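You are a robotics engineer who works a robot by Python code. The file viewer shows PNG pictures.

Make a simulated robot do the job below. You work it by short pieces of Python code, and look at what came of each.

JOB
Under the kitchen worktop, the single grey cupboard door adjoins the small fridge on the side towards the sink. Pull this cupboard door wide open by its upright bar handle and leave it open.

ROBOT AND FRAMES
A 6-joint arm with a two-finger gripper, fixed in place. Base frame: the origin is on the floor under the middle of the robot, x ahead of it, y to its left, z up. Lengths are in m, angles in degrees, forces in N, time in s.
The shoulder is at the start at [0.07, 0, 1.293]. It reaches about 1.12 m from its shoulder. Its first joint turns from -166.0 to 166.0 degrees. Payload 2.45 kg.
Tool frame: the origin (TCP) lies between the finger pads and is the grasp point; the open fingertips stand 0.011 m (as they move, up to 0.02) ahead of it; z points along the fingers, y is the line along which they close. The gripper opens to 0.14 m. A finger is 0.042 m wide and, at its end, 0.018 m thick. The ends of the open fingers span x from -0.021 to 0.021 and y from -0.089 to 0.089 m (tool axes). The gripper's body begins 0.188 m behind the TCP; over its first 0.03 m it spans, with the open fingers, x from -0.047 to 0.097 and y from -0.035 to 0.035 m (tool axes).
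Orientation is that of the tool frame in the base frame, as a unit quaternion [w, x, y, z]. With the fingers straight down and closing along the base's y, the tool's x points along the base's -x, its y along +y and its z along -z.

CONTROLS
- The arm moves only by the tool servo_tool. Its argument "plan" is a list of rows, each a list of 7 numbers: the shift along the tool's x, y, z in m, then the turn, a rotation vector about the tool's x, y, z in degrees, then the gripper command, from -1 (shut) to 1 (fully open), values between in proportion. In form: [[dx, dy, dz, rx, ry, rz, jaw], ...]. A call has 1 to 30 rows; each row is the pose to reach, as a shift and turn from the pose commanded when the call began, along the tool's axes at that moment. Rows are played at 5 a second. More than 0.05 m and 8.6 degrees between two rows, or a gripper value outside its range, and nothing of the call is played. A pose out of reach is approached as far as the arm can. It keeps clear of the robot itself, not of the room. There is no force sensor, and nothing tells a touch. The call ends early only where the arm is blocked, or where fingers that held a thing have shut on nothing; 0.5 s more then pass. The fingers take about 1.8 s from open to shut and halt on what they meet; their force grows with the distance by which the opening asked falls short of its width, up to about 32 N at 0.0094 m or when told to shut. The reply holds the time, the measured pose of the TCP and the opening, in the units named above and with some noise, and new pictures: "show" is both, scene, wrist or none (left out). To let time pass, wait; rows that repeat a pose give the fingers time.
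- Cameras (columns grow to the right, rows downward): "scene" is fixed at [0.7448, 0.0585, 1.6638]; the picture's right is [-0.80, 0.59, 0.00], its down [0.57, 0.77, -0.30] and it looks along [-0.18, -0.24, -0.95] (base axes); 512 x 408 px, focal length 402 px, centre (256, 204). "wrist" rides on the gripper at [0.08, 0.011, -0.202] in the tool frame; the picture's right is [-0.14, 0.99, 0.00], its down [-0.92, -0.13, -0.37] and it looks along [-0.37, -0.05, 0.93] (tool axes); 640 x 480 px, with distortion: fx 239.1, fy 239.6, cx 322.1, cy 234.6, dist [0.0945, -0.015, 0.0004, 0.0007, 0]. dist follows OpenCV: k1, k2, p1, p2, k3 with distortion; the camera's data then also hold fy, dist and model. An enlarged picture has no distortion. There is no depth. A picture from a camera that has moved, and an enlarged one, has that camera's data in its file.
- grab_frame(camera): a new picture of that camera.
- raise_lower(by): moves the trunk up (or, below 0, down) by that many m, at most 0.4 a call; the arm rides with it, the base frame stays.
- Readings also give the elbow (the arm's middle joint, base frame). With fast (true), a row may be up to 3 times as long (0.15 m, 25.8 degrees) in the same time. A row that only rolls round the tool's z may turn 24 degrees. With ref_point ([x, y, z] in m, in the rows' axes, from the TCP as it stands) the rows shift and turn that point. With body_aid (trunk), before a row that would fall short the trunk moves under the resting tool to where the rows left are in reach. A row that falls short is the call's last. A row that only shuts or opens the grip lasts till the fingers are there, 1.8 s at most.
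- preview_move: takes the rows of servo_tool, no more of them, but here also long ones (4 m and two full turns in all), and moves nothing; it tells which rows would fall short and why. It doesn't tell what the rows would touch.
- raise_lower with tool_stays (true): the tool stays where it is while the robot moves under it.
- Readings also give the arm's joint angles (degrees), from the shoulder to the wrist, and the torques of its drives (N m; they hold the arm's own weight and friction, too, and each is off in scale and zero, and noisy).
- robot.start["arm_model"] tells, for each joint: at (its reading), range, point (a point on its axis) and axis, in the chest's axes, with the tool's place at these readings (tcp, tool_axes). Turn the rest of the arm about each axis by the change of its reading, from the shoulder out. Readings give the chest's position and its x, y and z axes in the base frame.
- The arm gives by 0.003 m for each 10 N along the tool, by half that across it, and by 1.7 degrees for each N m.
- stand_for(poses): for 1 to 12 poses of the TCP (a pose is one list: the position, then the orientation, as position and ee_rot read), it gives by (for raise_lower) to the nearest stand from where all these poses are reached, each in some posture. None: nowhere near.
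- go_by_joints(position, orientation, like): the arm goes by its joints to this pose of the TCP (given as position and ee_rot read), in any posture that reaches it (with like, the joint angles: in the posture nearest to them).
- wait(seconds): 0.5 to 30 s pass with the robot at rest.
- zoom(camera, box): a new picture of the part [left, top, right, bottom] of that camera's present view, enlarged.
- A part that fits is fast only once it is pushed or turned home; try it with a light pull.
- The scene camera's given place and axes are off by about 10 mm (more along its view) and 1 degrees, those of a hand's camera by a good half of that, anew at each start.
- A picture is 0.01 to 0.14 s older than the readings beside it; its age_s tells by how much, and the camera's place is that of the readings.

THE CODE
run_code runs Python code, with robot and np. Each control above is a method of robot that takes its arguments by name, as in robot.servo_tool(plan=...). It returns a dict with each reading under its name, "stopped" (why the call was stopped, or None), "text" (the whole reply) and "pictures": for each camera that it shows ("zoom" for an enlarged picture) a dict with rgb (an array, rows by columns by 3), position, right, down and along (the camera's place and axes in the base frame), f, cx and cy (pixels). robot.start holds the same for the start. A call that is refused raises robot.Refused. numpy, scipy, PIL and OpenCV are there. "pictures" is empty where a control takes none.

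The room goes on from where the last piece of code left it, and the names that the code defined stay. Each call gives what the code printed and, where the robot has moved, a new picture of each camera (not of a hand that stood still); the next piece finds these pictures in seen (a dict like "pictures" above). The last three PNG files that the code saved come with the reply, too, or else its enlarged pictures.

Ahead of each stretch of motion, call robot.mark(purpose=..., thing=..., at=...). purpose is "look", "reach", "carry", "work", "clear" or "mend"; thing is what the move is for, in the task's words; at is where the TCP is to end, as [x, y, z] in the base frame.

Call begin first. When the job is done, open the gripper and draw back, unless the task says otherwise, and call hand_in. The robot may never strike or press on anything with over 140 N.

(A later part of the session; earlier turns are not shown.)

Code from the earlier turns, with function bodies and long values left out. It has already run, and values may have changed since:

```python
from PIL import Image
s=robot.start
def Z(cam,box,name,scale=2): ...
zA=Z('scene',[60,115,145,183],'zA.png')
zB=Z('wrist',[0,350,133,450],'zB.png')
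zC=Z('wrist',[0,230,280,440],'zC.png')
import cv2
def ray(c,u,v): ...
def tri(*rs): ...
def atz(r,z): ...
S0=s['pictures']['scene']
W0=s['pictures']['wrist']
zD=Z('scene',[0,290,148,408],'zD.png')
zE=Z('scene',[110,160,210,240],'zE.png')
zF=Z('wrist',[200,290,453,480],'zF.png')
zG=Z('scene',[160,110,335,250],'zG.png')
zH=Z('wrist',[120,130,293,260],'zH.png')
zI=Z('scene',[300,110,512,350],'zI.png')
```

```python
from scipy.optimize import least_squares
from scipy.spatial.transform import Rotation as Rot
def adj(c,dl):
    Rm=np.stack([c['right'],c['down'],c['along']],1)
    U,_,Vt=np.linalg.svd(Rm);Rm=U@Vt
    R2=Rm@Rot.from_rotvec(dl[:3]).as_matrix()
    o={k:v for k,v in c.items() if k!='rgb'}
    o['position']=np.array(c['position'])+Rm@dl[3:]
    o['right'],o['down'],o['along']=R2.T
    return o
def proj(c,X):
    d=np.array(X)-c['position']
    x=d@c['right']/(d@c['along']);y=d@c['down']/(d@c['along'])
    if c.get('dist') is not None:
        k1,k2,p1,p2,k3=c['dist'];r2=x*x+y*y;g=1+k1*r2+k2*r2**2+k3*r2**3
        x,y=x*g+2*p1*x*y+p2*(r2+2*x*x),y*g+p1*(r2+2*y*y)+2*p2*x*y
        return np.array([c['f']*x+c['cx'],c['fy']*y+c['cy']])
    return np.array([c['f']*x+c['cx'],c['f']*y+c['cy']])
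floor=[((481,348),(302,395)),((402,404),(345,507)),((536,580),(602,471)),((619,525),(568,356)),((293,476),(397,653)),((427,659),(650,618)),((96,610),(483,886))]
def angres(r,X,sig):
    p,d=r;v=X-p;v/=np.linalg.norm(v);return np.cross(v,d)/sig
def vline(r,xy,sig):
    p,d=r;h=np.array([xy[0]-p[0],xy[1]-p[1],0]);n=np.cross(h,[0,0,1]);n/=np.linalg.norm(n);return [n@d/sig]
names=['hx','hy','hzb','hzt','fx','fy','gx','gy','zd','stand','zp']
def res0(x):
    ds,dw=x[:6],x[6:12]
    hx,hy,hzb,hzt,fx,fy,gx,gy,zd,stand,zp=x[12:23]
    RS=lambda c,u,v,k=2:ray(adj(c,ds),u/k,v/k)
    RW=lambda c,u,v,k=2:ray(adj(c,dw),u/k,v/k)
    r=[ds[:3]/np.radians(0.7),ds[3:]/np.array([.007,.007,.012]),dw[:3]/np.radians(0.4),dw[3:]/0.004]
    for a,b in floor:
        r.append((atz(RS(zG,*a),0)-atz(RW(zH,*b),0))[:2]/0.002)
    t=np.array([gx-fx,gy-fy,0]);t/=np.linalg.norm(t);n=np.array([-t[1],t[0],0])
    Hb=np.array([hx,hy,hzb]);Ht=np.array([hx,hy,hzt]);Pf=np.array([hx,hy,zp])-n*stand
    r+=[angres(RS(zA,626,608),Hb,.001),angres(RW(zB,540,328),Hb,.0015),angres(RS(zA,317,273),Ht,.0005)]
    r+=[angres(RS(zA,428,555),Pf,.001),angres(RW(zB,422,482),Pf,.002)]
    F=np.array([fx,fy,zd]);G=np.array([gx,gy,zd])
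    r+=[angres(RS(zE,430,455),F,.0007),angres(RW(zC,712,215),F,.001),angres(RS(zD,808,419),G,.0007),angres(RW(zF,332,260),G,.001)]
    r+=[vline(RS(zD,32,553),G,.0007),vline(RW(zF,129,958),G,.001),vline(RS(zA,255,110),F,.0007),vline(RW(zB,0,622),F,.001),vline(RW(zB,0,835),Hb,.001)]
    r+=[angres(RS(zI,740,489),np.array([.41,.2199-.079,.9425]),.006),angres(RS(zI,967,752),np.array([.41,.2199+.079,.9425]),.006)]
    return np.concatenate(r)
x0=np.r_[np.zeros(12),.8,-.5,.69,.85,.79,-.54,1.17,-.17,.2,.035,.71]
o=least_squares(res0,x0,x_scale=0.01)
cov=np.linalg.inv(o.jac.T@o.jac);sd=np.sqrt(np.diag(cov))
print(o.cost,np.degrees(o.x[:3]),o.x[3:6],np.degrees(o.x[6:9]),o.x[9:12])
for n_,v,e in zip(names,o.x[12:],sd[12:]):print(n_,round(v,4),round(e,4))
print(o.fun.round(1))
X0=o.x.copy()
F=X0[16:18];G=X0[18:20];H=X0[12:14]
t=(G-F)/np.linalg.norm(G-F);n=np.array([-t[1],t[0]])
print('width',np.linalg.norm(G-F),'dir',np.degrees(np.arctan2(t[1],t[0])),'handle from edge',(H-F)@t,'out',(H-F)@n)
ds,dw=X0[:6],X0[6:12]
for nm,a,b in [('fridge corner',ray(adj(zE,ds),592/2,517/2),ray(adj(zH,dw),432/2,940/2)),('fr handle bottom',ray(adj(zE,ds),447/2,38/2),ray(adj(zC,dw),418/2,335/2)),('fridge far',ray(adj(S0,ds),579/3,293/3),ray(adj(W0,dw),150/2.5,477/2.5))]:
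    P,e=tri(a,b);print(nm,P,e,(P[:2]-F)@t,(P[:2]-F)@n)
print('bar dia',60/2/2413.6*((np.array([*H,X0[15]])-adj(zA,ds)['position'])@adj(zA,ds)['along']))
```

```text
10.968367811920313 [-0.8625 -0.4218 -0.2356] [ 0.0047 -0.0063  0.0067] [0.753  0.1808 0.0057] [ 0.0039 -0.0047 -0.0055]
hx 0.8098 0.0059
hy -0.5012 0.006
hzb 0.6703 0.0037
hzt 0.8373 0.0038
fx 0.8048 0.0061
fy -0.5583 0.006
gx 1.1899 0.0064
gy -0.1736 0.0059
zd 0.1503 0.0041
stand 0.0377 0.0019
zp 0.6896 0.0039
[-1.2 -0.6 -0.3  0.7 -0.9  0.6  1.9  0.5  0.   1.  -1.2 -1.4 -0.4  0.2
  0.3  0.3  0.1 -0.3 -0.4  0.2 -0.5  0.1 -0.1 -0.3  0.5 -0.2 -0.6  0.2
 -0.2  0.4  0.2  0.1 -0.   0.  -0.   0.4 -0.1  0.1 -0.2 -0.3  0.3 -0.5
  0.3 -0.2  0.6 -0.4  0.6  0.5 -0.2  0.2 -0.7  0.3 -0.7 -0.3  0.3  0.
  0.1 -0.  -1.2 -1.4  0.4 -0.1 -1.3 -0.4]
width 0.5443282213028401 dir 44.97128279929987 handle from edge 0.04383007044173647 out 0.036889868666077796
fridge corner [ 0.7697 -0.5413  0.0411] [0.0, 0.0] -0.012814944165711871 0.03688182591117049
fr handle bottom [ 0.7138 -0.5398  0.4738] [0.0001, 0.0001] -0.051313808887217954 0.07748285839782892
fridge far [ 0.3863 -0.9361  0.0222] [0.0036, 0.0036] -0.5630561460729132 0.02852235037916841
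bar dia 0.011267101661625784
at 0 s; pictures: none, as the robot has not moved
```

```python
am=s['arm_model']
at=np.array(am['at']);PT=np.array(am['point']);AX=np.array(am['axis']);RG=np.array(am['range'])
def fk(q,chest,pts=False):
    R=np.eye(3);p=np.zeros(3);P=[]
    for i in range(7):
        P.append(R@PT[i]+p+chest)
        if i==2: continue
        Ri=Rot.from_rotvec(AX[i]/np.linalg.norm(AX[i])*np.radians(q[i]-at[i])).as_matrix()
        p=R@(PT[i]-Ri@PT[i])+p;R=R@Ri
    out=(R@np.array(am['tcp'])+p+chest,R@np.array(am['tool_axes']).T)
    return out+(P,) if pts else out
idx=[0,1,3,4,5,6]
def ik(p,Rm,chest,q0):
    def f(x):
        q=np.zeros(7);q[idx]=x;a,b=fk(q,chest)
        return np.r_[(a-p)*3,Rot.from_matrix(Rm.T@b).as_rotvec()]
    o=least_squares(f,np.clip(np.array(q0,float)[idx],RG[idx,0]+.1,RG[idx,1]-.1),bounds=(RG[idx,0],RG[idx,1]))
    q=np.zeros(7);q[idx]=o.x;return q,np.linalg.norm(o.fun)
def ori(az,pitch):
    a,b=np.radians([az,pitch])
    z=np.array([np.cos(a)*np.cos(b),np.sin(a)*np.cos(b),-np.sin(b)]);y=np.array([-np.sin(a),np.cos(a),0])
    return np.stack([np.cross(y,z),y,z],1)
def quat(Rm):
    x,y,z,w=Rot.from_matrix(Rm).as_quat();return [float(w),float(x),float(y),float(z)]
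def mat(q): return Rot.from_quat([q[1],q[2],q[3],q[0]]).as_matrix()
def arc(th,H,G):
    a=-np.radians(th);c,s_=np.cos(a),np.sin(a);return G+np.array([[c,-s_],[s_,c]])@(H-G)
ch0=np.array(s['chest position'])
print(fk(s['joint angles'],ch0))
for dz in (0,-0.1):
  for pitch in (20,30):
    print('dz',dz,'pitch',pitch)
    q=[30,80,0,60,0,-30,0]
    for th,az in [(0,-45),(15,-50),(30,-52),(45,-54),(60,-54),(75,-52),(85,-50),(90,-48),(90,-45),(95,-45)]:
        q,e=ik(np.r_[arc(th,H,G),0.76],ori(az,pitch),ch0+[0,0,dz],q)
        print(th,az,arc(th,H,G),q.round(1),round(e,4))
zJ=Z('scene',[412,220,512,350],'zJ.png')
zK=Z('wrist',[190,170,450,365],'zK.png')
```

```text
(array([0.411 , 0.2183, 0.9507]), array([[-1.    , -0.0018,  0.    ],
       [-0.0018,  1.    ,  0.    ],
       [-0.    ,  0.    , -1.    ]]))
dz 0 pitch 20
0 -45 [ 0.8098 -0.5012] [ 28.6  96.8   0.   59.3  21.1 -47.4  -8.9] 0.0
15 -50 [ 0.7379 -0.3917] [ 18.7  91.1   0.   82.1  32.8 -64.2  -3.9] 0.0
30 -52 [ 0.6969 -0.2673] [  3.8  89.9   0.   92.2  47.7 -71.4   1.6] 0.0
45 -54 [ 0.6894 -0.1365] [-13.7  90.    0.   90.1  67.7 -70.    0.1] 0.0
60 -54 [ 0.7161 -0.0082] [-26.7  92.    0.   77.3  84.7 -68.6 -11.3] 0.0
75 -52 [0.7751 0.1088] [-33.7  99.4   0.   51.7  96.3 -70.5 -30.8] 0.0
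85 -50 [0.8304 0.1766] [-35.6 115.8   0.   11.4 103.6 -73.6 -55.3] 0.0286
90 -48 [0.8623 0.2066] [-35.7 114.7   0.   11.4 102.6 -69.9 -56.7] 0.0913
90 -45 [0.8623 0.2066] [-35.6 115.2   0.   11.4 100.9 -68.5 -56.8] 0.0619
95 -45 [0.8967 0.2337] [-35.3 113.9   0.   11.4 100.8 -65.4 -58.1] 0.1467
dz 0 pitch 30
0 -45 [ 0.8098 -0.5012] [ 29.3  91.1   0.   62.3  24.2 -34.9 -12.2] 0.0
15 -50 [ 0.7379 -0.3917] [ 20.   84.7   0.   85.8  33.3 -51.9  -6. ] 0.0
30 -52 [ 0.6969 -0.2673] [  6.   83.1   0.   96.8  46.  -60.   -0. ] 0.0
45 -54 [ 0.6894 -0.1365] [-11.   83.2   0.   95.8  65.5 -59.6  -1.1] 0.0
60 -54 [ 0.7161 -0.0082] [-24.2  85.1   0.   84.1  84.6 -58.4 -12.4] 0.0
75 -52 [0.7751 0.1088] [-31.6  91.5   0.   61.1  99.5 -60.7 -31.5] 0.0
85 -50 [0.8304 0.1766] [-33.8 103.8   0.   29.7 109.1 -65.7 -52.3] 0.0
90 -48 [0.8623 0.2066] [-34.1 111.6   0.   11.4 112.2 -66.4 -63.4] 0.0437
90 -45 [0.8623 0.2066] [-34.  112.    0.   11.4 110.9 -65.  -64.1] 0.0154
95 -45 [0.8967 0.2337] [-33.7 110.8   0.   11.4 110.9 -61.9 -65.2] 0.1033
dz -0.1 pitch 20
0 -45 [ 0.8098 -0.5012] [ 28.6  82.3   0.   75.4  20.6 -48.9  -8.1] 0.0
15 -50 [ 0.7379 -0.3917] [ 18.7  77.4   0.   95.8  32.9 -64.2  -4. ] 0.0
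30 -52 [ 0.6969 -0.2673] [  3.8  76.2   0.  105.5  47.8 -71.1   1.3] 0.0
45 -54 [ 0.6894 -0.1365] [-13.7  76.3   0.  103.5  67.8 -69.9  -0.2] 0.0
60 -54 [ 0.7161 -0.0082] [-26.7  78.2   0.   91.3  84.7 -68.7 -11.2] 0.0
75 -52 [0.7751 0.1088] [-33.7  84.3   0.   69.3  95.4 -70.3 -28.1] 0.0
85 -50 [0.8304 0.1766] [-35.7  93.3   0.   45.  100.6 -72.4 -44. ] 0.0
90 -48 [0.8623 0.2066] [-36.1 102.8   0.   23.1 103.3 -73.8 -57. ] 0.0
90 -45 [0.8623 0.2066] [-36.   97.1   0.   36.   99.1 -70.  -50.1] 0.0
95 -45 [0.8967 0.2337] [-35.9 107.7   0.   11.4 103.5 -70.9 -64.5] 0.0477
dz -0.1 pitch 30
0 -45 [ 0.8098 -0.5012] [ 29.3  77.4   0.   75.9  24.3 -34.9 -12.3] 0.0
15 -50 [ 0.7379 -0.3917] [ 20.   71.4   0.   97.5  34.1 -50.5  -7.2] 0.0
30 -52 [ 0.6969 -0.2673] [  6.   69.5   0.  108.3  46.9 -58.5  -1.8] 0.0
45 -54 [ 0.6894 -0.1365] [-11.   69.6   0.  107.3  66.7 -58.7  -3.3] 0.0
60 -54 [ 0.7161 -0.0082] [-24.2  71.7   0.   95.9  85.6 -58.2 -14.3] 0.0
75 -52 [0.7751 0.1088] [-31.6  77.8   0.   74.9  99.4 -60.7 -31.5] 0.0
85 -50 [0.8304 0.1766] [-33.8  86.    0.   53.  106.7 -64.  -46.6] 0.0
90 -48 [0.8623 0.2066] [-34.3  92.5   0.   37.5 109.8 -65.8 -56.4] 0.0
90 -45 [0.8623 0.2066] [-34.1  89.3   0.   45.  106.  -62.2 -52.7] 0.0
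95 -45 [0.8967 0.2337] [-34.3 104.3   0.   11.4 114.  -68.2 -71.7] 0.0152
zJ.png {'position': array([0.7448, 0.0585, 1.6638]), 'right': array([-0.8039,  0.5947,  0.    ]), 'down': array([ 0.5665,  0.7658, -0.3043]), 'along': array([-0.181 , -0.2446, -0.9526]), 'f': 1262.5, 'cx': -291.4, 'cy': -50.2, 'age_s': 0.107} (408, 512, 3)
zK.png {'position': array([0.3283, 0.23  , 1.1514]), 'right': array([0.1365, 0.9906, 0.    ]), 'down': array([ 0.9212, -0.127 ,  0.368 ]), 'along': array([ 0.3645, -0.0502, -0.9299]), 'f': 601.3, 'cx': 325.2, 'cy': 160.9, 'age_s': 0.132} (480, 640, 3)
at 0 s; pictures: zJ.png, zK.png
```

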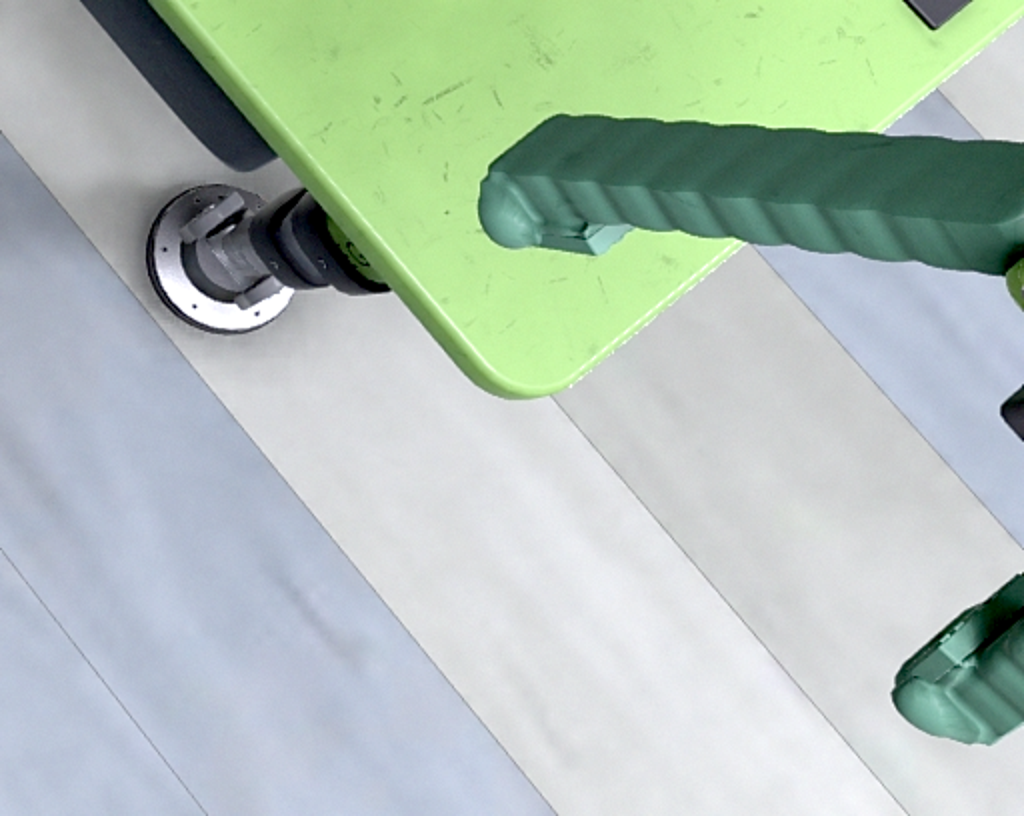

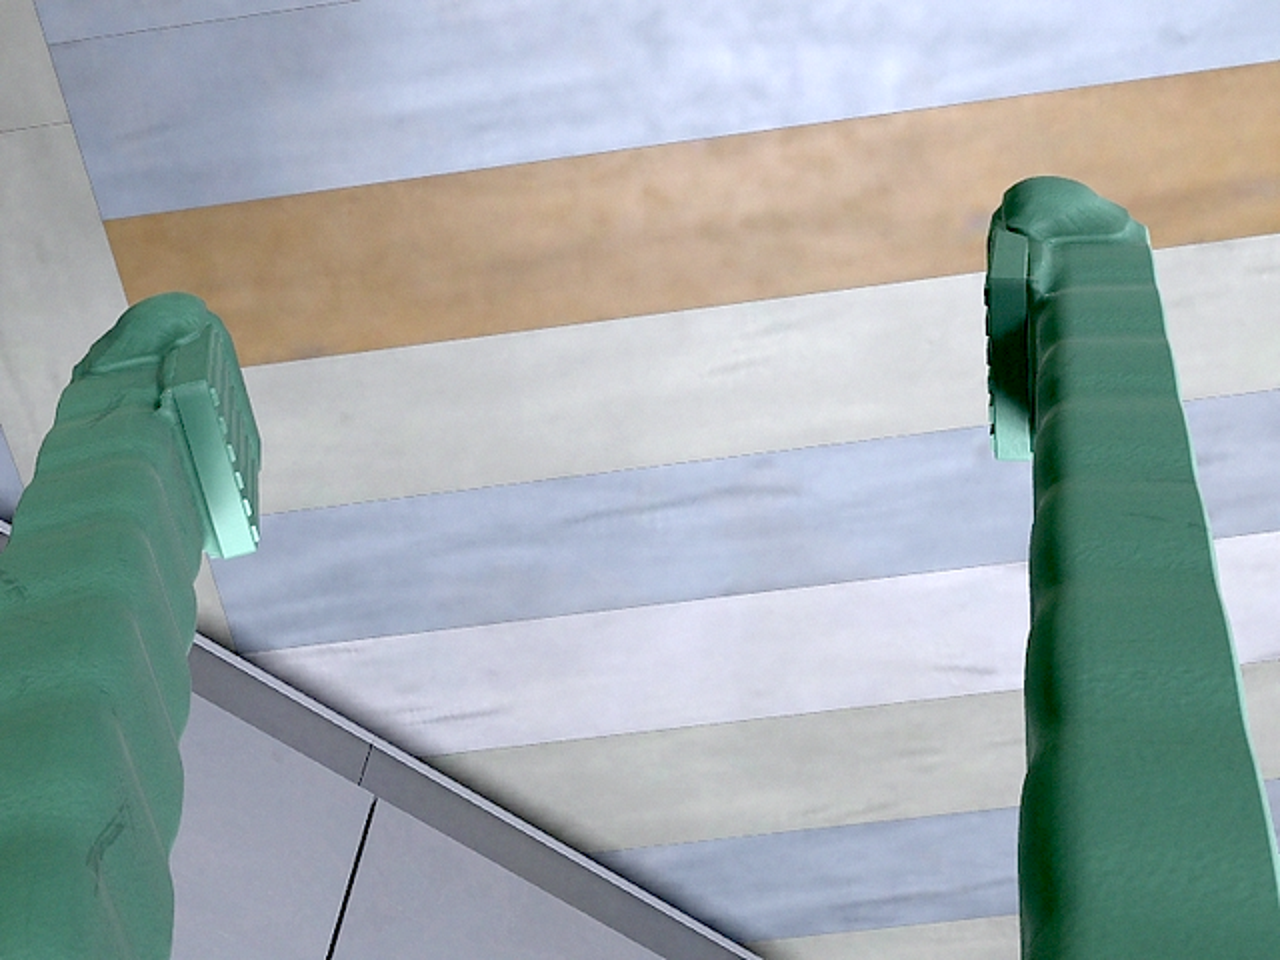

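```python
def rows_from(poses,p0,R0):
    out=[]
    for p,Rm,j in poses:
        out.append([*map(float,R0.T@(p-p0)),*map(float,np.degrees(Rot.from_matrix(R0.T@Rm).as_rotvec())),float(j)])
    return out
def steps(poses,p0,R0):
    a=[];pp,RR=p0,R0
    for p,Rm,j in poses:
        a.append((np.linalg.norm(p-pp),np.degrees(Rot.from_matrix(RR.T@Rm).magnitude())));pp,RR=p,Rm
    return np.array(a).max(0)
jaw=lambda w:w/0.07-1
PITCH=25;ZG=0.762
Rg=ori(-45,PITCH);pg=np.r_[H,ZG];ppre=pg-0.10*Rg[:,2]
ch1=ch0+[0,0,-0.1]
qa=np.array(s['joint angles']);qb,e=ik(ppre,Rg,ch1,[30,80,0,60,0,-30,0]);print(ppre,qb,e)
pa,Ra=fk(qa,ch1)
N=25
def ease(N,ramp=0.3):
    u=(np.arange(N)+.5)/N;v=np.minimum(1,np.minimum(u,1-u)/ramp);v=np.sin(v*np.pi/2);c=np.cumsum(v);return c/c[-1]
poses=[]
for k,u in enumerate(ease(N)):
    q=qa+(qb-qa)*u;pt=pa+(ppre-pa)*u
    def f(x):
        qq=q.copy();qq[[0,1,3]]=x;return fk(qq,ch1)[0]-pt
    q[[0,1,3]]=least_squares(f,q[[0,1,3]]).x
    p,Rm=fk(q,ch1);poses.append((p,Rm,1+(jaw(0.038)-1)*min(1,(k+1)/18)))
    print(k,p,q.round(1))
print(steps(poses,pa,Ra))
rows=rows_from(poses,pa,Ra)
print(robot.preview_move(plan=rows)['text'])
print(robot.stand_for(poses=[[*map(float,arc(th,H,G)),ZG,*quat(ori(az,PITCH))] for th,az in [(0,-45),(30,-55),(60,-55),(80,-52),(90,-48)]])['text'])
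```

```text
[ 0.7457 -0.4371  0.8043] [ 26.1778  68.9312   0.      98.7297  21.3629 -53.4028  -4.9273] 1.4842226389314506e-09
0 [0.4128 0.2148 0.8504] [-32.2  31.8   0.  131.2   0.1  16.7  32.5]
1 [0.4181 0.2044 0.8497] [-30.5  31.7   0.  131.9   0.5  15.6  31.9]
2 [0.4266 0.1877 0.8485] [-27.7  31.5   0.  132.9   1.   13.8  30.9]
3 [0.4381 0.1653 0.8469] [-24.1  31.4   0.  134.1   1.7  11.4  29.7]
4 [0.4519 0.1382 0.845 ] [-19.8  31.4   0.  135.2   2.6   8.5  28.1]
5 [0.4675 0.1076 0.8428] [-15.1  31.6   0.  136.2   3.6   5.2  26.3]
6 [0.4843 0.0748 0.8405] [-10.3  32.1   0.  136.8   4.7   1.7  24.5]
7 [0.5014 0.0413 0.8382] [ -5.8  32.8   0.  137.1   5.8  -1.9  22.5]
8 [0.5185 0.0078 0.8358] [ -1.6  33.8   0.  136.9   6.9  -5.5  20.6]
9 [ 0.5356 -0.0257  0.8334] [  2.2  35.    0.  136.4   8.   -9.1  18.7]
10 [ 0.5527 -0.0592  0.831 ] [  5.6  36.4   0.  135.5   9.  -12.7  16.8]
11 [ 0.5698 -0.0927  0.8287] [  8.6  38.1   0.  134.3  10.1 -16.3  14.8]
12 [ 0.5869 -0.1262  0.8263] [ 11.3  40.    0.  132.7  11.2 -20.   12.9]
13 [ 0.604  -0.1597  0.8239] [ 13.8  42.1   0.  130.8  12.3 -23.6  11. ]
14 [ 0.6211 -0.1932  0.8215] [ 15.9  44.4   0.  128.6  13.4 -27.2   9.1]
15 [ 0.6382 -0.2267  0.8192] [ 17.8  46.9   0.  126.   14.5 -30.8   7.2]
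16 [ 0.6553 -0.2602  0.8168] [ 19.5  49.7   0.  123.   15.6 -34.4   5.2]
17 [ 0.6724 -0.2937  0.8144] [ 21.1  52.7   0.  119.6  16.7 -38.    3.3]
18 [ 0.6891 -0.3264  0.8121] [ 22.4  55.8   0.  115.9  17.8 -41.5   1.4]
19 [ 0.7048 -0.357   0.8099] [ 23.6  59.    0.  111.9  18.8 -44.8  -0.3]
20 [ 0.7186 -0.3841  0.808 ] [ 24.5  62.1   0.  108.   19.6 -47.7  -1.9]
21 [ 0.7301 -0.4065  0.8064] [ 25.3  64.8   0.  104.4  20.4 -50.1  -3.2]
22 [ 0.7386 -0.4233  0.8052] [ 25.8  67.    0.  101.4  20.9 -51.9  -4.1]
23 [ 0.7439 -0.4336  0.8045] [ 26.1  68.4   0.   99.4  21.2 -53.   -4.7]
24 [ 0.7457 -0.4371  0.8043] [ 26.2  68.9   0.   98.7  21.4 -53.4  -4.9]
[0.0377 4.6876]
every row is in reach
by: None
at 0 s; pictures: scene, wrist
```

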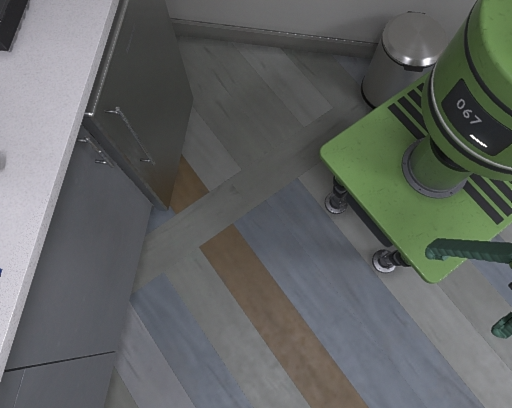

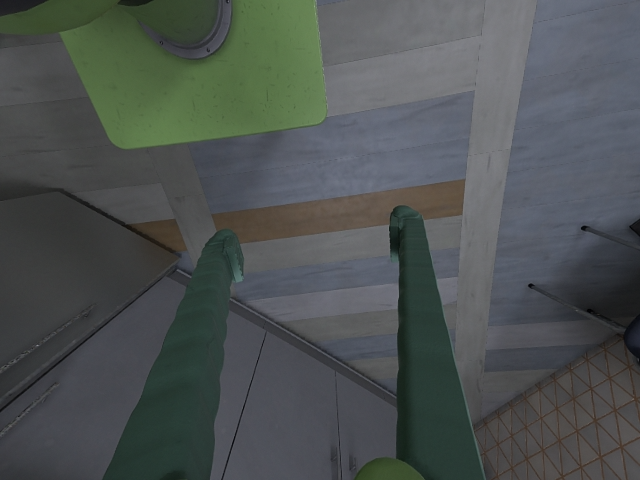

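```python
for pit in (25,35):
  for th,az in [(0,-45),(30,-55),(60,-55),(75,-55),(80,-52),(85,-50),(85,-45),(88,-47),(90,-48),(90,-45),(90,-40)]:
    r=robot.stand_for(poses=[[*map(float,arc(th,H,G)),0.77,*quat(ori(az,pit))]])
    q,e=ik(np.r_[arc(th,H,G),0.77],ori(az,pit),ch1,[-20,80,0,60,80,-60,-20])
    print(pit,th,az,r['text'],q.round(0),round(e,3))
```

```text
25 0 -45 by: -0.1 [ 29.  78.   0.  77.  22. -42. -10.] 0.0
25 30 -55 by: 0.0 [  4.  72.   0. 106.  52. -64.  -2.] 0.0
25 60 -55 by: -0.1 [-26.  74.   0.  94.  87. -64. -14.] 0.0
25 75 -55 by: -0.1 [-33.  81.   0.  70. 101. -67. -32.] 0.0
25 80 -52 by: -0.1 [-34.  84.   0.  62. 102. -67. -37.] 0.0
25 85 -50 by: -0.1 [-35.  88.   0.  51. 103. -68. -45.] 0.0
25 85 -45 by: -0.1 [-35.  84.   0.  60.  97. -64. -40.] 0.0
25 88 -47 by: None [-35.  90.   0.  47. 103. -67. -48.] 0.0
25 90 -48 by: None [-35.  95.   0.  35. 106. -69. -55.] 0.0
25 90 -45 by: None [-35.  91.   0.  43. 102. -66. -50.] 0.0
25 90 -40 by: -0.1 [-35.  87.   0.  54.  95. -61. -44.] 0.0
35 0 -45 by: -0.1 [ 30.  74.   0.  76.  28. -27. -17.] 0.0
35 30 -55 by: 0.0 [  6.  65.   0. 108.  53. -51.  -6.] 0.0
35 60 -55 by: 0.0 [-23.  68.   0.  97.  88. -53. -18.] 0.0
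35 75 -55 by: -0.1 [-30.  75.   0.  74. 106. -58. -37.] 0.0
35 80 -52 by: -0.1 [-32.  78.   0.  67. 108. -59. -42.] 0.0
35 85 -50 by: -0.1 [-33.  82.   0.  57. 110. -60. -49.] 0.0
35 85 -45 by: -0.1 [-32.  79.   0.  64. 104. -56. -46.] 0.0
35 88 -47 by: -0.1 [-33.  84.   0.  52. 110. -59. -53.] 0.0
35 90 -48 by: None [-33.  88.   0.  43. 114. -62. -58.] 0.0
35 90 -45 by: -0.1 [-33.  85.   0.  49. 110. -59. -56.] 0.0
35 90 -40 by: -0.1 [-32.  81.   0.  57. 104. -54. -51.] 0.0
at 0 s; pictures: scene, wrist
```

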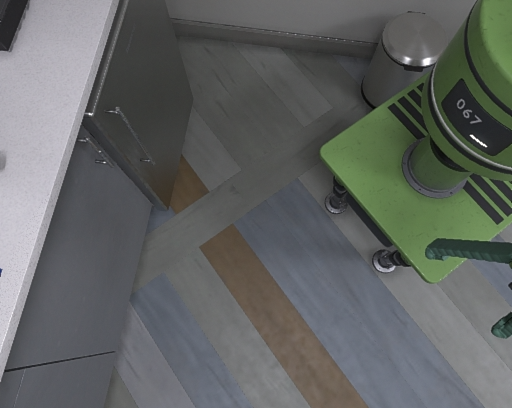

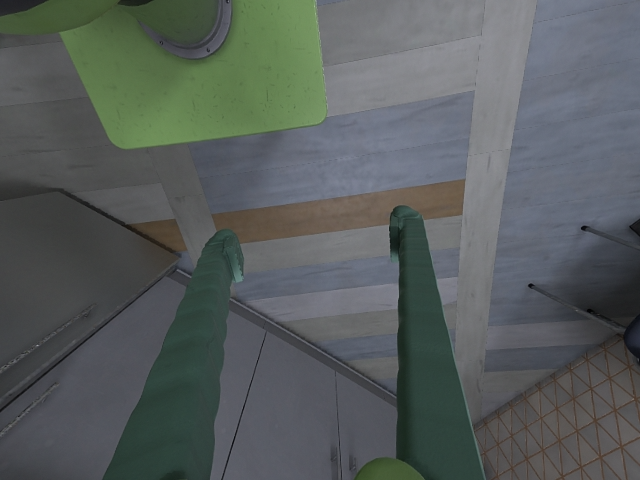

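```python
PITCH=28;ZG=0.768
Rg=ori(-45,PITCH);pg=np.r_[H,ZG];ppre=pg-0.10*Rg[:,2]
robot.mark(purpose='reach',thing='upright bar handle of the grey cupboard door',at=[float(v) for v in pg])
r=robot.raise_lower(by=-0.1);print(r['text'])
ch1=np.array(r['chest position']);qa=np.array(r['joint angles'])
pa=np.array(r['position']);Ra=mat(r['ee_rot'])
qb,e=ik(ppre,Rg,ch1,[30,80,0,60,0,-30,0])
poses=[];N=23
for k,u in enumerate(ease(N)):
    q=qa+(qb-qa)*u;pt=pa+(ppre-pa)*u
    def f(x):
        qq=q.copy();qq[[0,1,3]]=x;return fk(qq,ch1)[0]-pt
    q[[0,1,3]]=least_squares(f,q[[0,1,3]]).x
    p,Rm=fk(q,ch1);poses.append((p,Rm,1+(jaw(0.038)-1)*min(1,(k+1)/17)))
print(steps(poses,pa,Ra))
r=robot.servo_tool(plan=rows_from(poses,pa,Ra),show='both');print(r['text'])
pc,Rc=poses[-1][:2];r1=r
print(pc,quat(Rc))
```

```text
t: 1.8
position: [0.41, 0.2186, 0.8505]
ee_rot: [0.0, 0.0, 1.0, 0.001]
opening: 0.1398
joint angles: [-32.8, 31.7, 0.0, 131.1, 0.0, 17.2, 32.8]
joint torques: [-1.88, -19.48, 0.57, -3.33, -0.16, -0.09, -0.06]
elbow: [0.2827, 0.137, 1.5263]
trunk travel left (down, up): [-0.003, 0.227]
chest position: [0.0396, 0.001, 1.1931]
chest axes: [[1.0, 0.0, -0.0002], [0.0, 1.0, -0.0001], [0.0002, 0.0001, 1.0]]
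[0.0411 5.0177]
t: 6.8
position: [0.749, -0.4381, 0.8151]
ee_rot: [0.476, 0.327, 0.793, -0.197]
opening: 0.0383
joint angles: [26.5, 65.7, 0.0, 99.1, 22.1, -47.8, -6.5]
joint torques: [-2.28, -29.03, 0.65, -3.86, -0.2, -1.38, -0.08]
elbow: [0.4233, -0.1751, 1.329]
joints allow a turn about the tool's z of: [180.0, -160.0]
trunk travel left (down, up): [-0.003, 0.227]
chest position: [0.0395, 0.0009, 1.1931]
chest axes: [[1.0, 0.0, 0.0], [0.0, 1.0, 0.0], [0.0, 0.0, 1.0]]
[ 0.7473 -0.4388  0.8149] [0.47583313577258163, 0.32802372478977737, 0.7919193251094738, -0.19709653825987924]
at 7 s; pictures: scene, wrist
```

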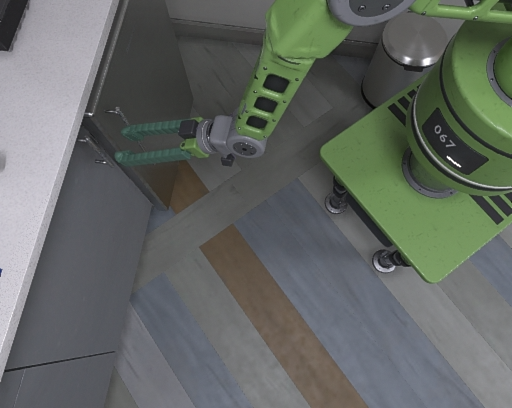

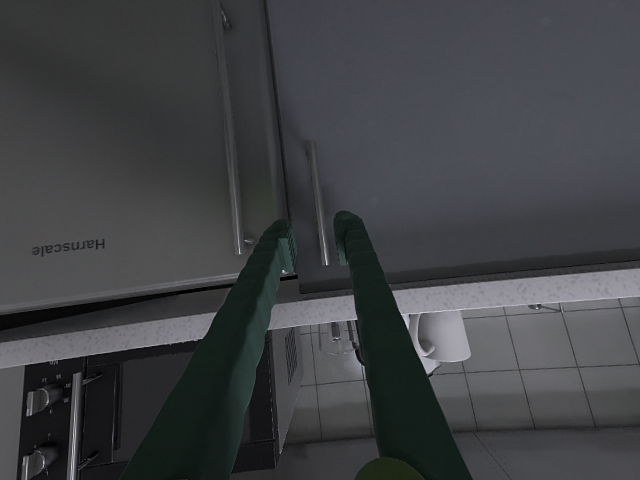

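```python
zL=Z('wrist',[200,125,440,305],'zL.png')
zM=Z('scene',[65,95,205,195],'zM.png')
zN=Z('scene',[70,110,155,178],'zN.png')
W1=seen['wrist']
```

```text
zL.png {'position': array([ 0.6023, -0.2774,  0.8393]), 'right': array([0.7441, 0.6573, 0.1193]), 'down': array([-0.0125, -0.1647,  0.9863]), 'along': array([ 0.6679, -0.7353, -0.1144]), 'f': 647.8, 'cx': 325.5, 'cy': 291.1, 'age_s': 0.128} (480, 640, 3)
zM.png {'position': array([0.7448, 0.0585, 1.6638]), 'right': array([-0.8039,  0.5947,  0.    ]), 'down': array([ 0.5665,  0.7658, -0.3043]), 'along': array([-0.181 , -0.2446, -0.9526]), 'f': 1471.2, 'cx': 698.5, 'cy': 419.8, 'age_s': 0.137} (408, 512, 3)
zN.png {'position': array([0.7448, 0.0585, 1.6638]), 'right': array([-0.8039,  0.5947,  0.    ]), 'down': array([ 0.5665,  0.7658, -0.3043]), 'along': array([-0.181 , -0.2446, -0.9526]), 'f': 2413.6, 'cx': 1117.0, 'cy': 564.0, 'age_s': 0.137} (408, 512, 3)
at 7 s; pictures: zL.png, zM.png, zN.png
```

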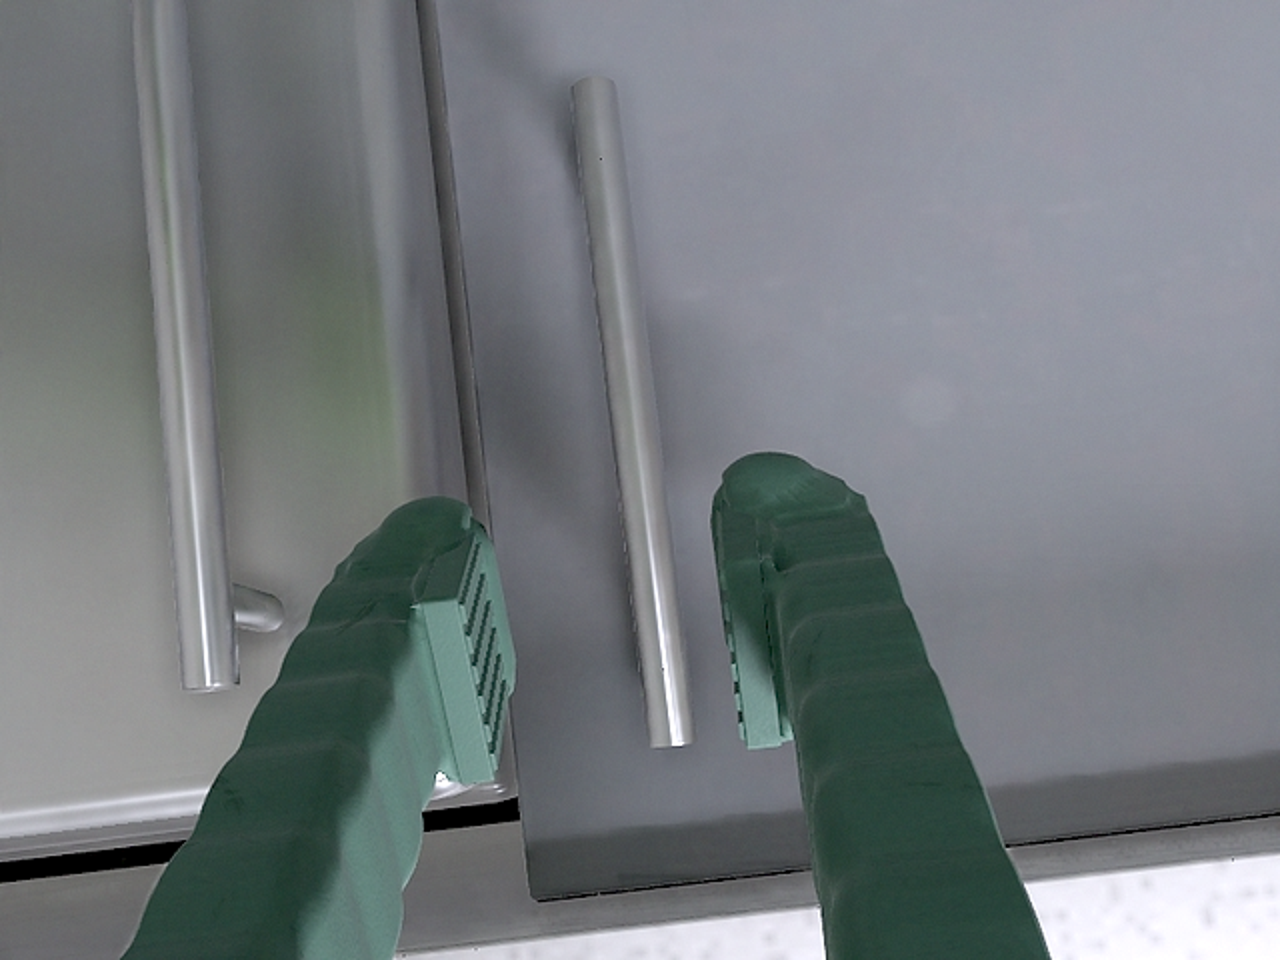

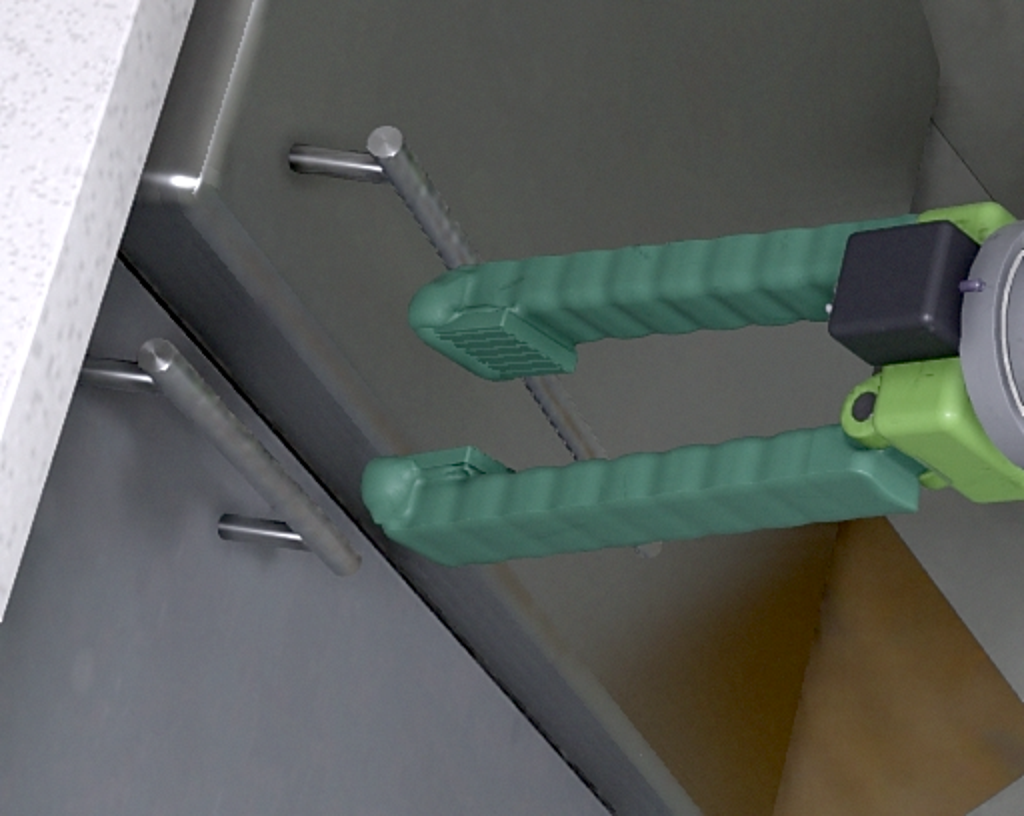

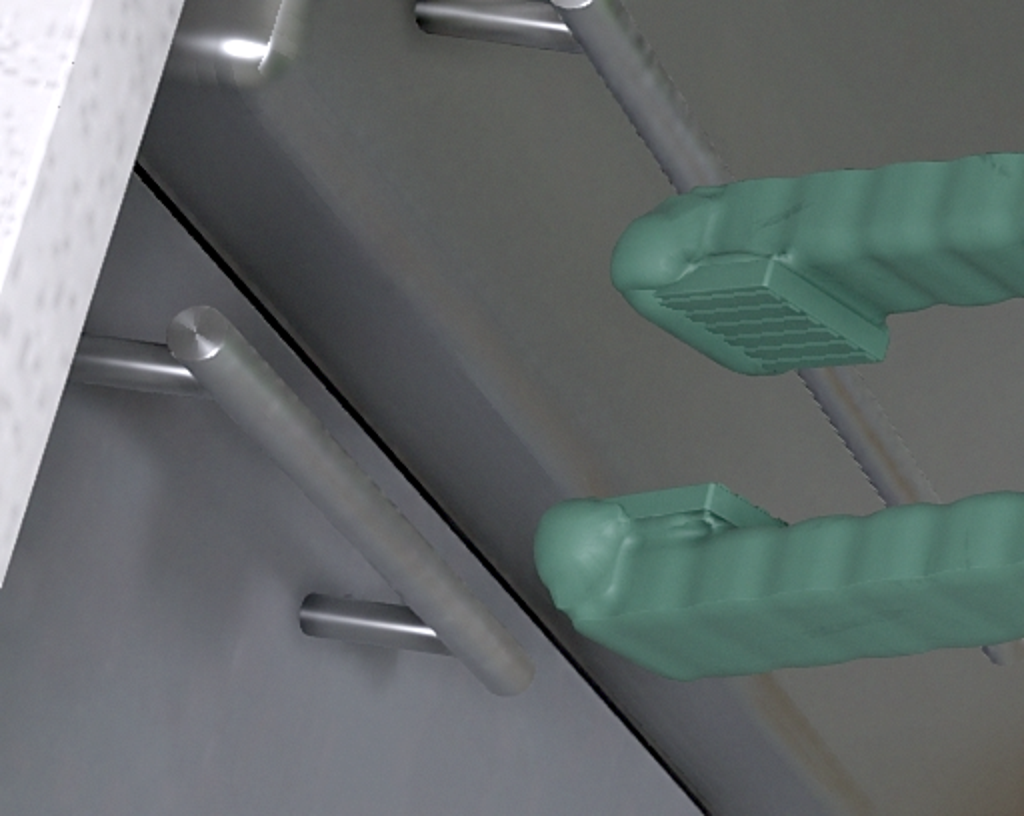

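```python
P1=np.array(r1['position']);R1=mat(r1['ee_rot'])
# camera mount in tool frame, from start data
Rs=mat(s['ee_rot']);camp=Rs.T@(W0['position']-np.array(s['position']));camR=Rs.T@np.stack([W0['right'],W0['down'],W0['along']],1)
print(camp,camR)
print(R1.T@(r1['pictures']['wrist']['position']-P1),R1.T@(zL['position']-P1),Rc.T@(zL['position']-pc))
def res1(x):
    ds,dw=x[:6],x[6:12]
    hx,hy,hzb,hzt,fx,fy,gx,gy,zd,stand,zp=x[12:23]
    a,zb,yy,ztop=x[23:27];FH=x[27:30];FP=x[30:33]
    RS=lambda c,u,v,k=2:ray(adj(c,ds),u/k,v/k)
    RW=lambda c,u,v,k=2:ray(adj(c,dw),u/k,v/k)
    T=lambda *v:zL['position']-R1@np.array([0.08,0.011,-0.202])+R1@np.array(v)
    r=[res0(x[:23]),angres(RW(zL,594,87),np.array([hx,hy,hzb]),.003),angres(RW(zL,671,743),np.array([hx,hy,hzt]),.003),
       angres(RW(zL,532,901),np.array([fx,fy,ztop]),.003),vline(RW(zL,437,0),(fx,fy),.003),
       angres(RW(zL,210,686),FH,.003),angres(RS(zM,385,142),FH,.001),angres(RW(zL,268,612),FP,.004),angres(RS(zM,296,158),FP,.001),
       angres(RS(zN,768,288),T(-a,-yy,zb),.001),angres(RW(zL,492,781),T(-a,-yy,zb),.003),
       angres(RS(zN,884,358),T(a,-yy,zb),.001),angres(RW(zL,458,600),T(a,-yy,zb),.003),
       angres(RS(zN,716,485),T(-a,yy,zb),.001),angres(RW(zL,748,749),T(-a,yy,zb),.003),[(zb+0.012)/0.004]]
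    return np.concatenate(r)
x0=np.r_[X0,.018,-.012,.02,.87,.71,-.54,.8,.74,-.57,.78]
o=least_squares(res1,x0,x_scale=0.01)
cov=np.linalg.inv(o.jac.T@o.jac);sd=np.sqrt(np.diag(cov))
print(o.cost,np.degrees(o.x[:3]),o.x[3:6],np.degrees(o.x[6:9]),o.x[9:12])
for n_,v,e in zip(names+['a','zb','yy','ztop'],o.x[12:],sd[12:]):print(n_,round(v,4),round(e,4))
print(o.fun.round(1))
X1=o.x.copy();ds,dw=X1[:6],X1[6:12]
F=X1[16:18];G=X1[18:20];H=X1[12:14]
t=(G-F)/np.linalg.norm(G-F);n=np.array([-t[1],t[0]])
print('width',np.linalg.norm(G-F),'dir',np.degrees(np.arctan2(t[1],t[0])),'handle from edge',(H-F)@t,'out',(H-F)@n)
for P in (X1[27:30],X1[30:33]):print(P,(P[:2]-F)@t,(P[:2]-F)@n)
# finger outline on its upper side (tool x=-0.018)
def ontool(rr,xx):
    p,d=rr;p=R1.T@(p-P1);d=R1.T@d;return p+d*(xx-p[0])/d[0]
for nm,c,uv,xx in [('tipA',zN,(611,265),-.012),('tipB',zN,(535,555),-.012),('outerB',zN,(600,622),-.017),('outerB2',zN,(1020,568),-.017),('innerB',zN,(800,520),-.017),('outerA',zN,(730,183),-.017),('outerA2',zN,(1000,153),-.017),('outerB3',zM,(860,470),-.017)]:
    print(nm,ontool(ray(adj(c,ds),uv[0]/2,uv[1]/2),xx))
```

```text
[ 0.0817  0.0105 -0.2009] [[-0.1365 -0.9212 -0.3645]
 [ 0.9906 -0.1263 -0.0521]
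 [ 0.002  -0.3683  0.9298]]
[ 0.0807  0.0104 -0.2032] [ 0.0807  0.0104 -0.2032] [ 0.0802  0.0116 -0.2028]
15.868617634971407 [-0.8846 -0.4326 -0.4527] [ 0.0009 -0.0028  0.0026] [ 0.6414  0.192  -0.2404] [ 0.0063 -0.0044 -0.0031]
hx 0.8175 0.0017
hy -0.5015 0.0019
hzb 0.6677 0.0021
hzt 0.8358 0.0013
fx 0.8124 0.0017
fy -0.5578 0.0022
gx 1.1972 0.0031
gy -0.1703 0.0017
zd 0.1477 0.0036
stand 0.0378 0.0019
zp 0.6874 0.0029
a 0.0156 0.0004
zb -0.0204 0.0024
yy 0.0206 0.0004
ztop 0.873 0.0014
[-1.3 -0.6 -0.6  0.1 -0.4  0.2  1.6  0.5 -0.6  1.6 -1.1 -0.8 -0.4  0.
  0.3  0.2  0.2 -0.4 -0.4  0.1 -0.4 -0.   0.1 -0.3  0.7 -0.2 -0.6  0.3
 -0.2  0.3  0.1  0.2  0.  -0.   0.   0.4 -0.1  0.1 -0.2 -0.4  0.4 -0.1
  0.4 -0.2  0.5 -0.5  0.7  0.7 -0.3  0.3 -0.9  0.2 -0.8 -0.2  0.1 -0.3
  0.3 -0.1 -0.9 -2.1  0.2  0.2 -1.8 -0.7  0.   0.1 -0.1 -0.  -0.  -0.1
 -0.   0.   0.1  0.6 -0.1 -0.  -0.2  0.1 -0.2  0.1  0.   0.   0.1 -0.
  0.  -0.   0.2 -0.   0.  -0.3 -0.2 -0.1 -0.6  0.5 -0.3  0.2  0.1  0.4
  0.   0.4 -0.2  0.1  0.1 -0.  -2.1]
width 0.546132462465791 dir 45.20129107209853 handle from edge 0.04354247933188962 out 0.03607805953254435
[ 0.7216 -0.5406  0.8123] -0.05177012687646386 0.07653002467152704
[ 0.7484 -0.5664  0.7927] -0.051185622764144255 0.03933676109588918
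tipA [-0.012  -0.0325  0.0274]
tipB [-0.012   0.0294  0.0259]
outerB [-0.017   0.0475 -0.0035]
outerB2 [-0.017   0.0436 -0.1071]
innerB [-0.017   0.03   -0.0492]
outerA [-0.017  -0.0439 -0.0062]
outerA2 [-0.017  -0.042  -0.0762]
outerB3 [-0.017   0.0402 -0.1812]
at 7 s; pictures: none, as the robot has not moved
```

```python
ZG=0.765
Rg=ori(-45,PITCH);pg=np.r_[H,ZG]-0.002*Rg[:,2]
robot.mark(purpose='reach',thing='upright bar handle of the grey cupboard door',at=[float(v) for v in pg])
d=Rc.T@(pg-pc);print(d)
poses=[]
for u in ease(7,0.4):
    v=min(1,u*2)
    poses.append((pc+Rc@np.array([d[0]*u,d[1]*v,d[2]*u]),Rg,jaw(0.032)))
r=robot.servo_tool(plan=rows_from(poses,pc,Rc),show='both');print(r['text'])
pc,Rc=poses[-1][:2];r2=r;print(pc)
zO=Z('wrist',[200,125,440,305],'zO.png')
zP=Z('scene',[60,115,145,183],'zP.png')
```

```text
[0.     0.0053 0.1044]
t: 8.7
position: [0.8177, -0.5004, 0.7665]
ee_rot: [0.476, 0.327, 0.793, -0.197]
opening: 0.0323
joint angles: [28.8, 77.7, 0.0, 75.4, 24.3, -36.6, -12.3]
joint torques: [-1.48, -33.08, 0.58, -5.98, -0.39, -1.35, -0.05]
elbow: [0.4355, -0.2016, 1.2418]
joints allow a turn about the tool's z of: [180.0, -160.0]
trunk travel left (down, up): [-0.003, 0.227]
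chest position: [0.0393, 0.0009, 1.1931]
chest axes: [[1.0, 0.0, 0.0001], [0.0, 1.0, 0.0], [-0.0001, 0.0, 1.0]]
[ 0.8162 -0.5002  0.7659]
zO.png {'position': array([ 0.6716, -0.3396,  0.791 ]), 'right': array([0.7445, 0.657 , 0.1185]), 'down': array([-0.0111, -0.1654,  0.9862]), 'along': array([ 0.6675, -0.7355, -0.1158]), 'f': 647.8, 'cx': 325.5, 'cy': 291.1, 'age_s': 0.134} (480, 640, 3)
zP.png {'position': array([0.7448, 0.0585, 1.6638]), 'right': array([-0.8039,  0.5947,  0.    ]), 'down': array([ 0.5665,  0.7658, -0.3043]), 'along': array([-0.181 , -0.2446, -0.9526]), 'f': 2413.6, 'cx': 1177.0, 'cy': 534.0, 'age_s': 0.109} (408, 512, 3)
at 9 s; pictures: scene, wrist, zO.png, zP.png
```

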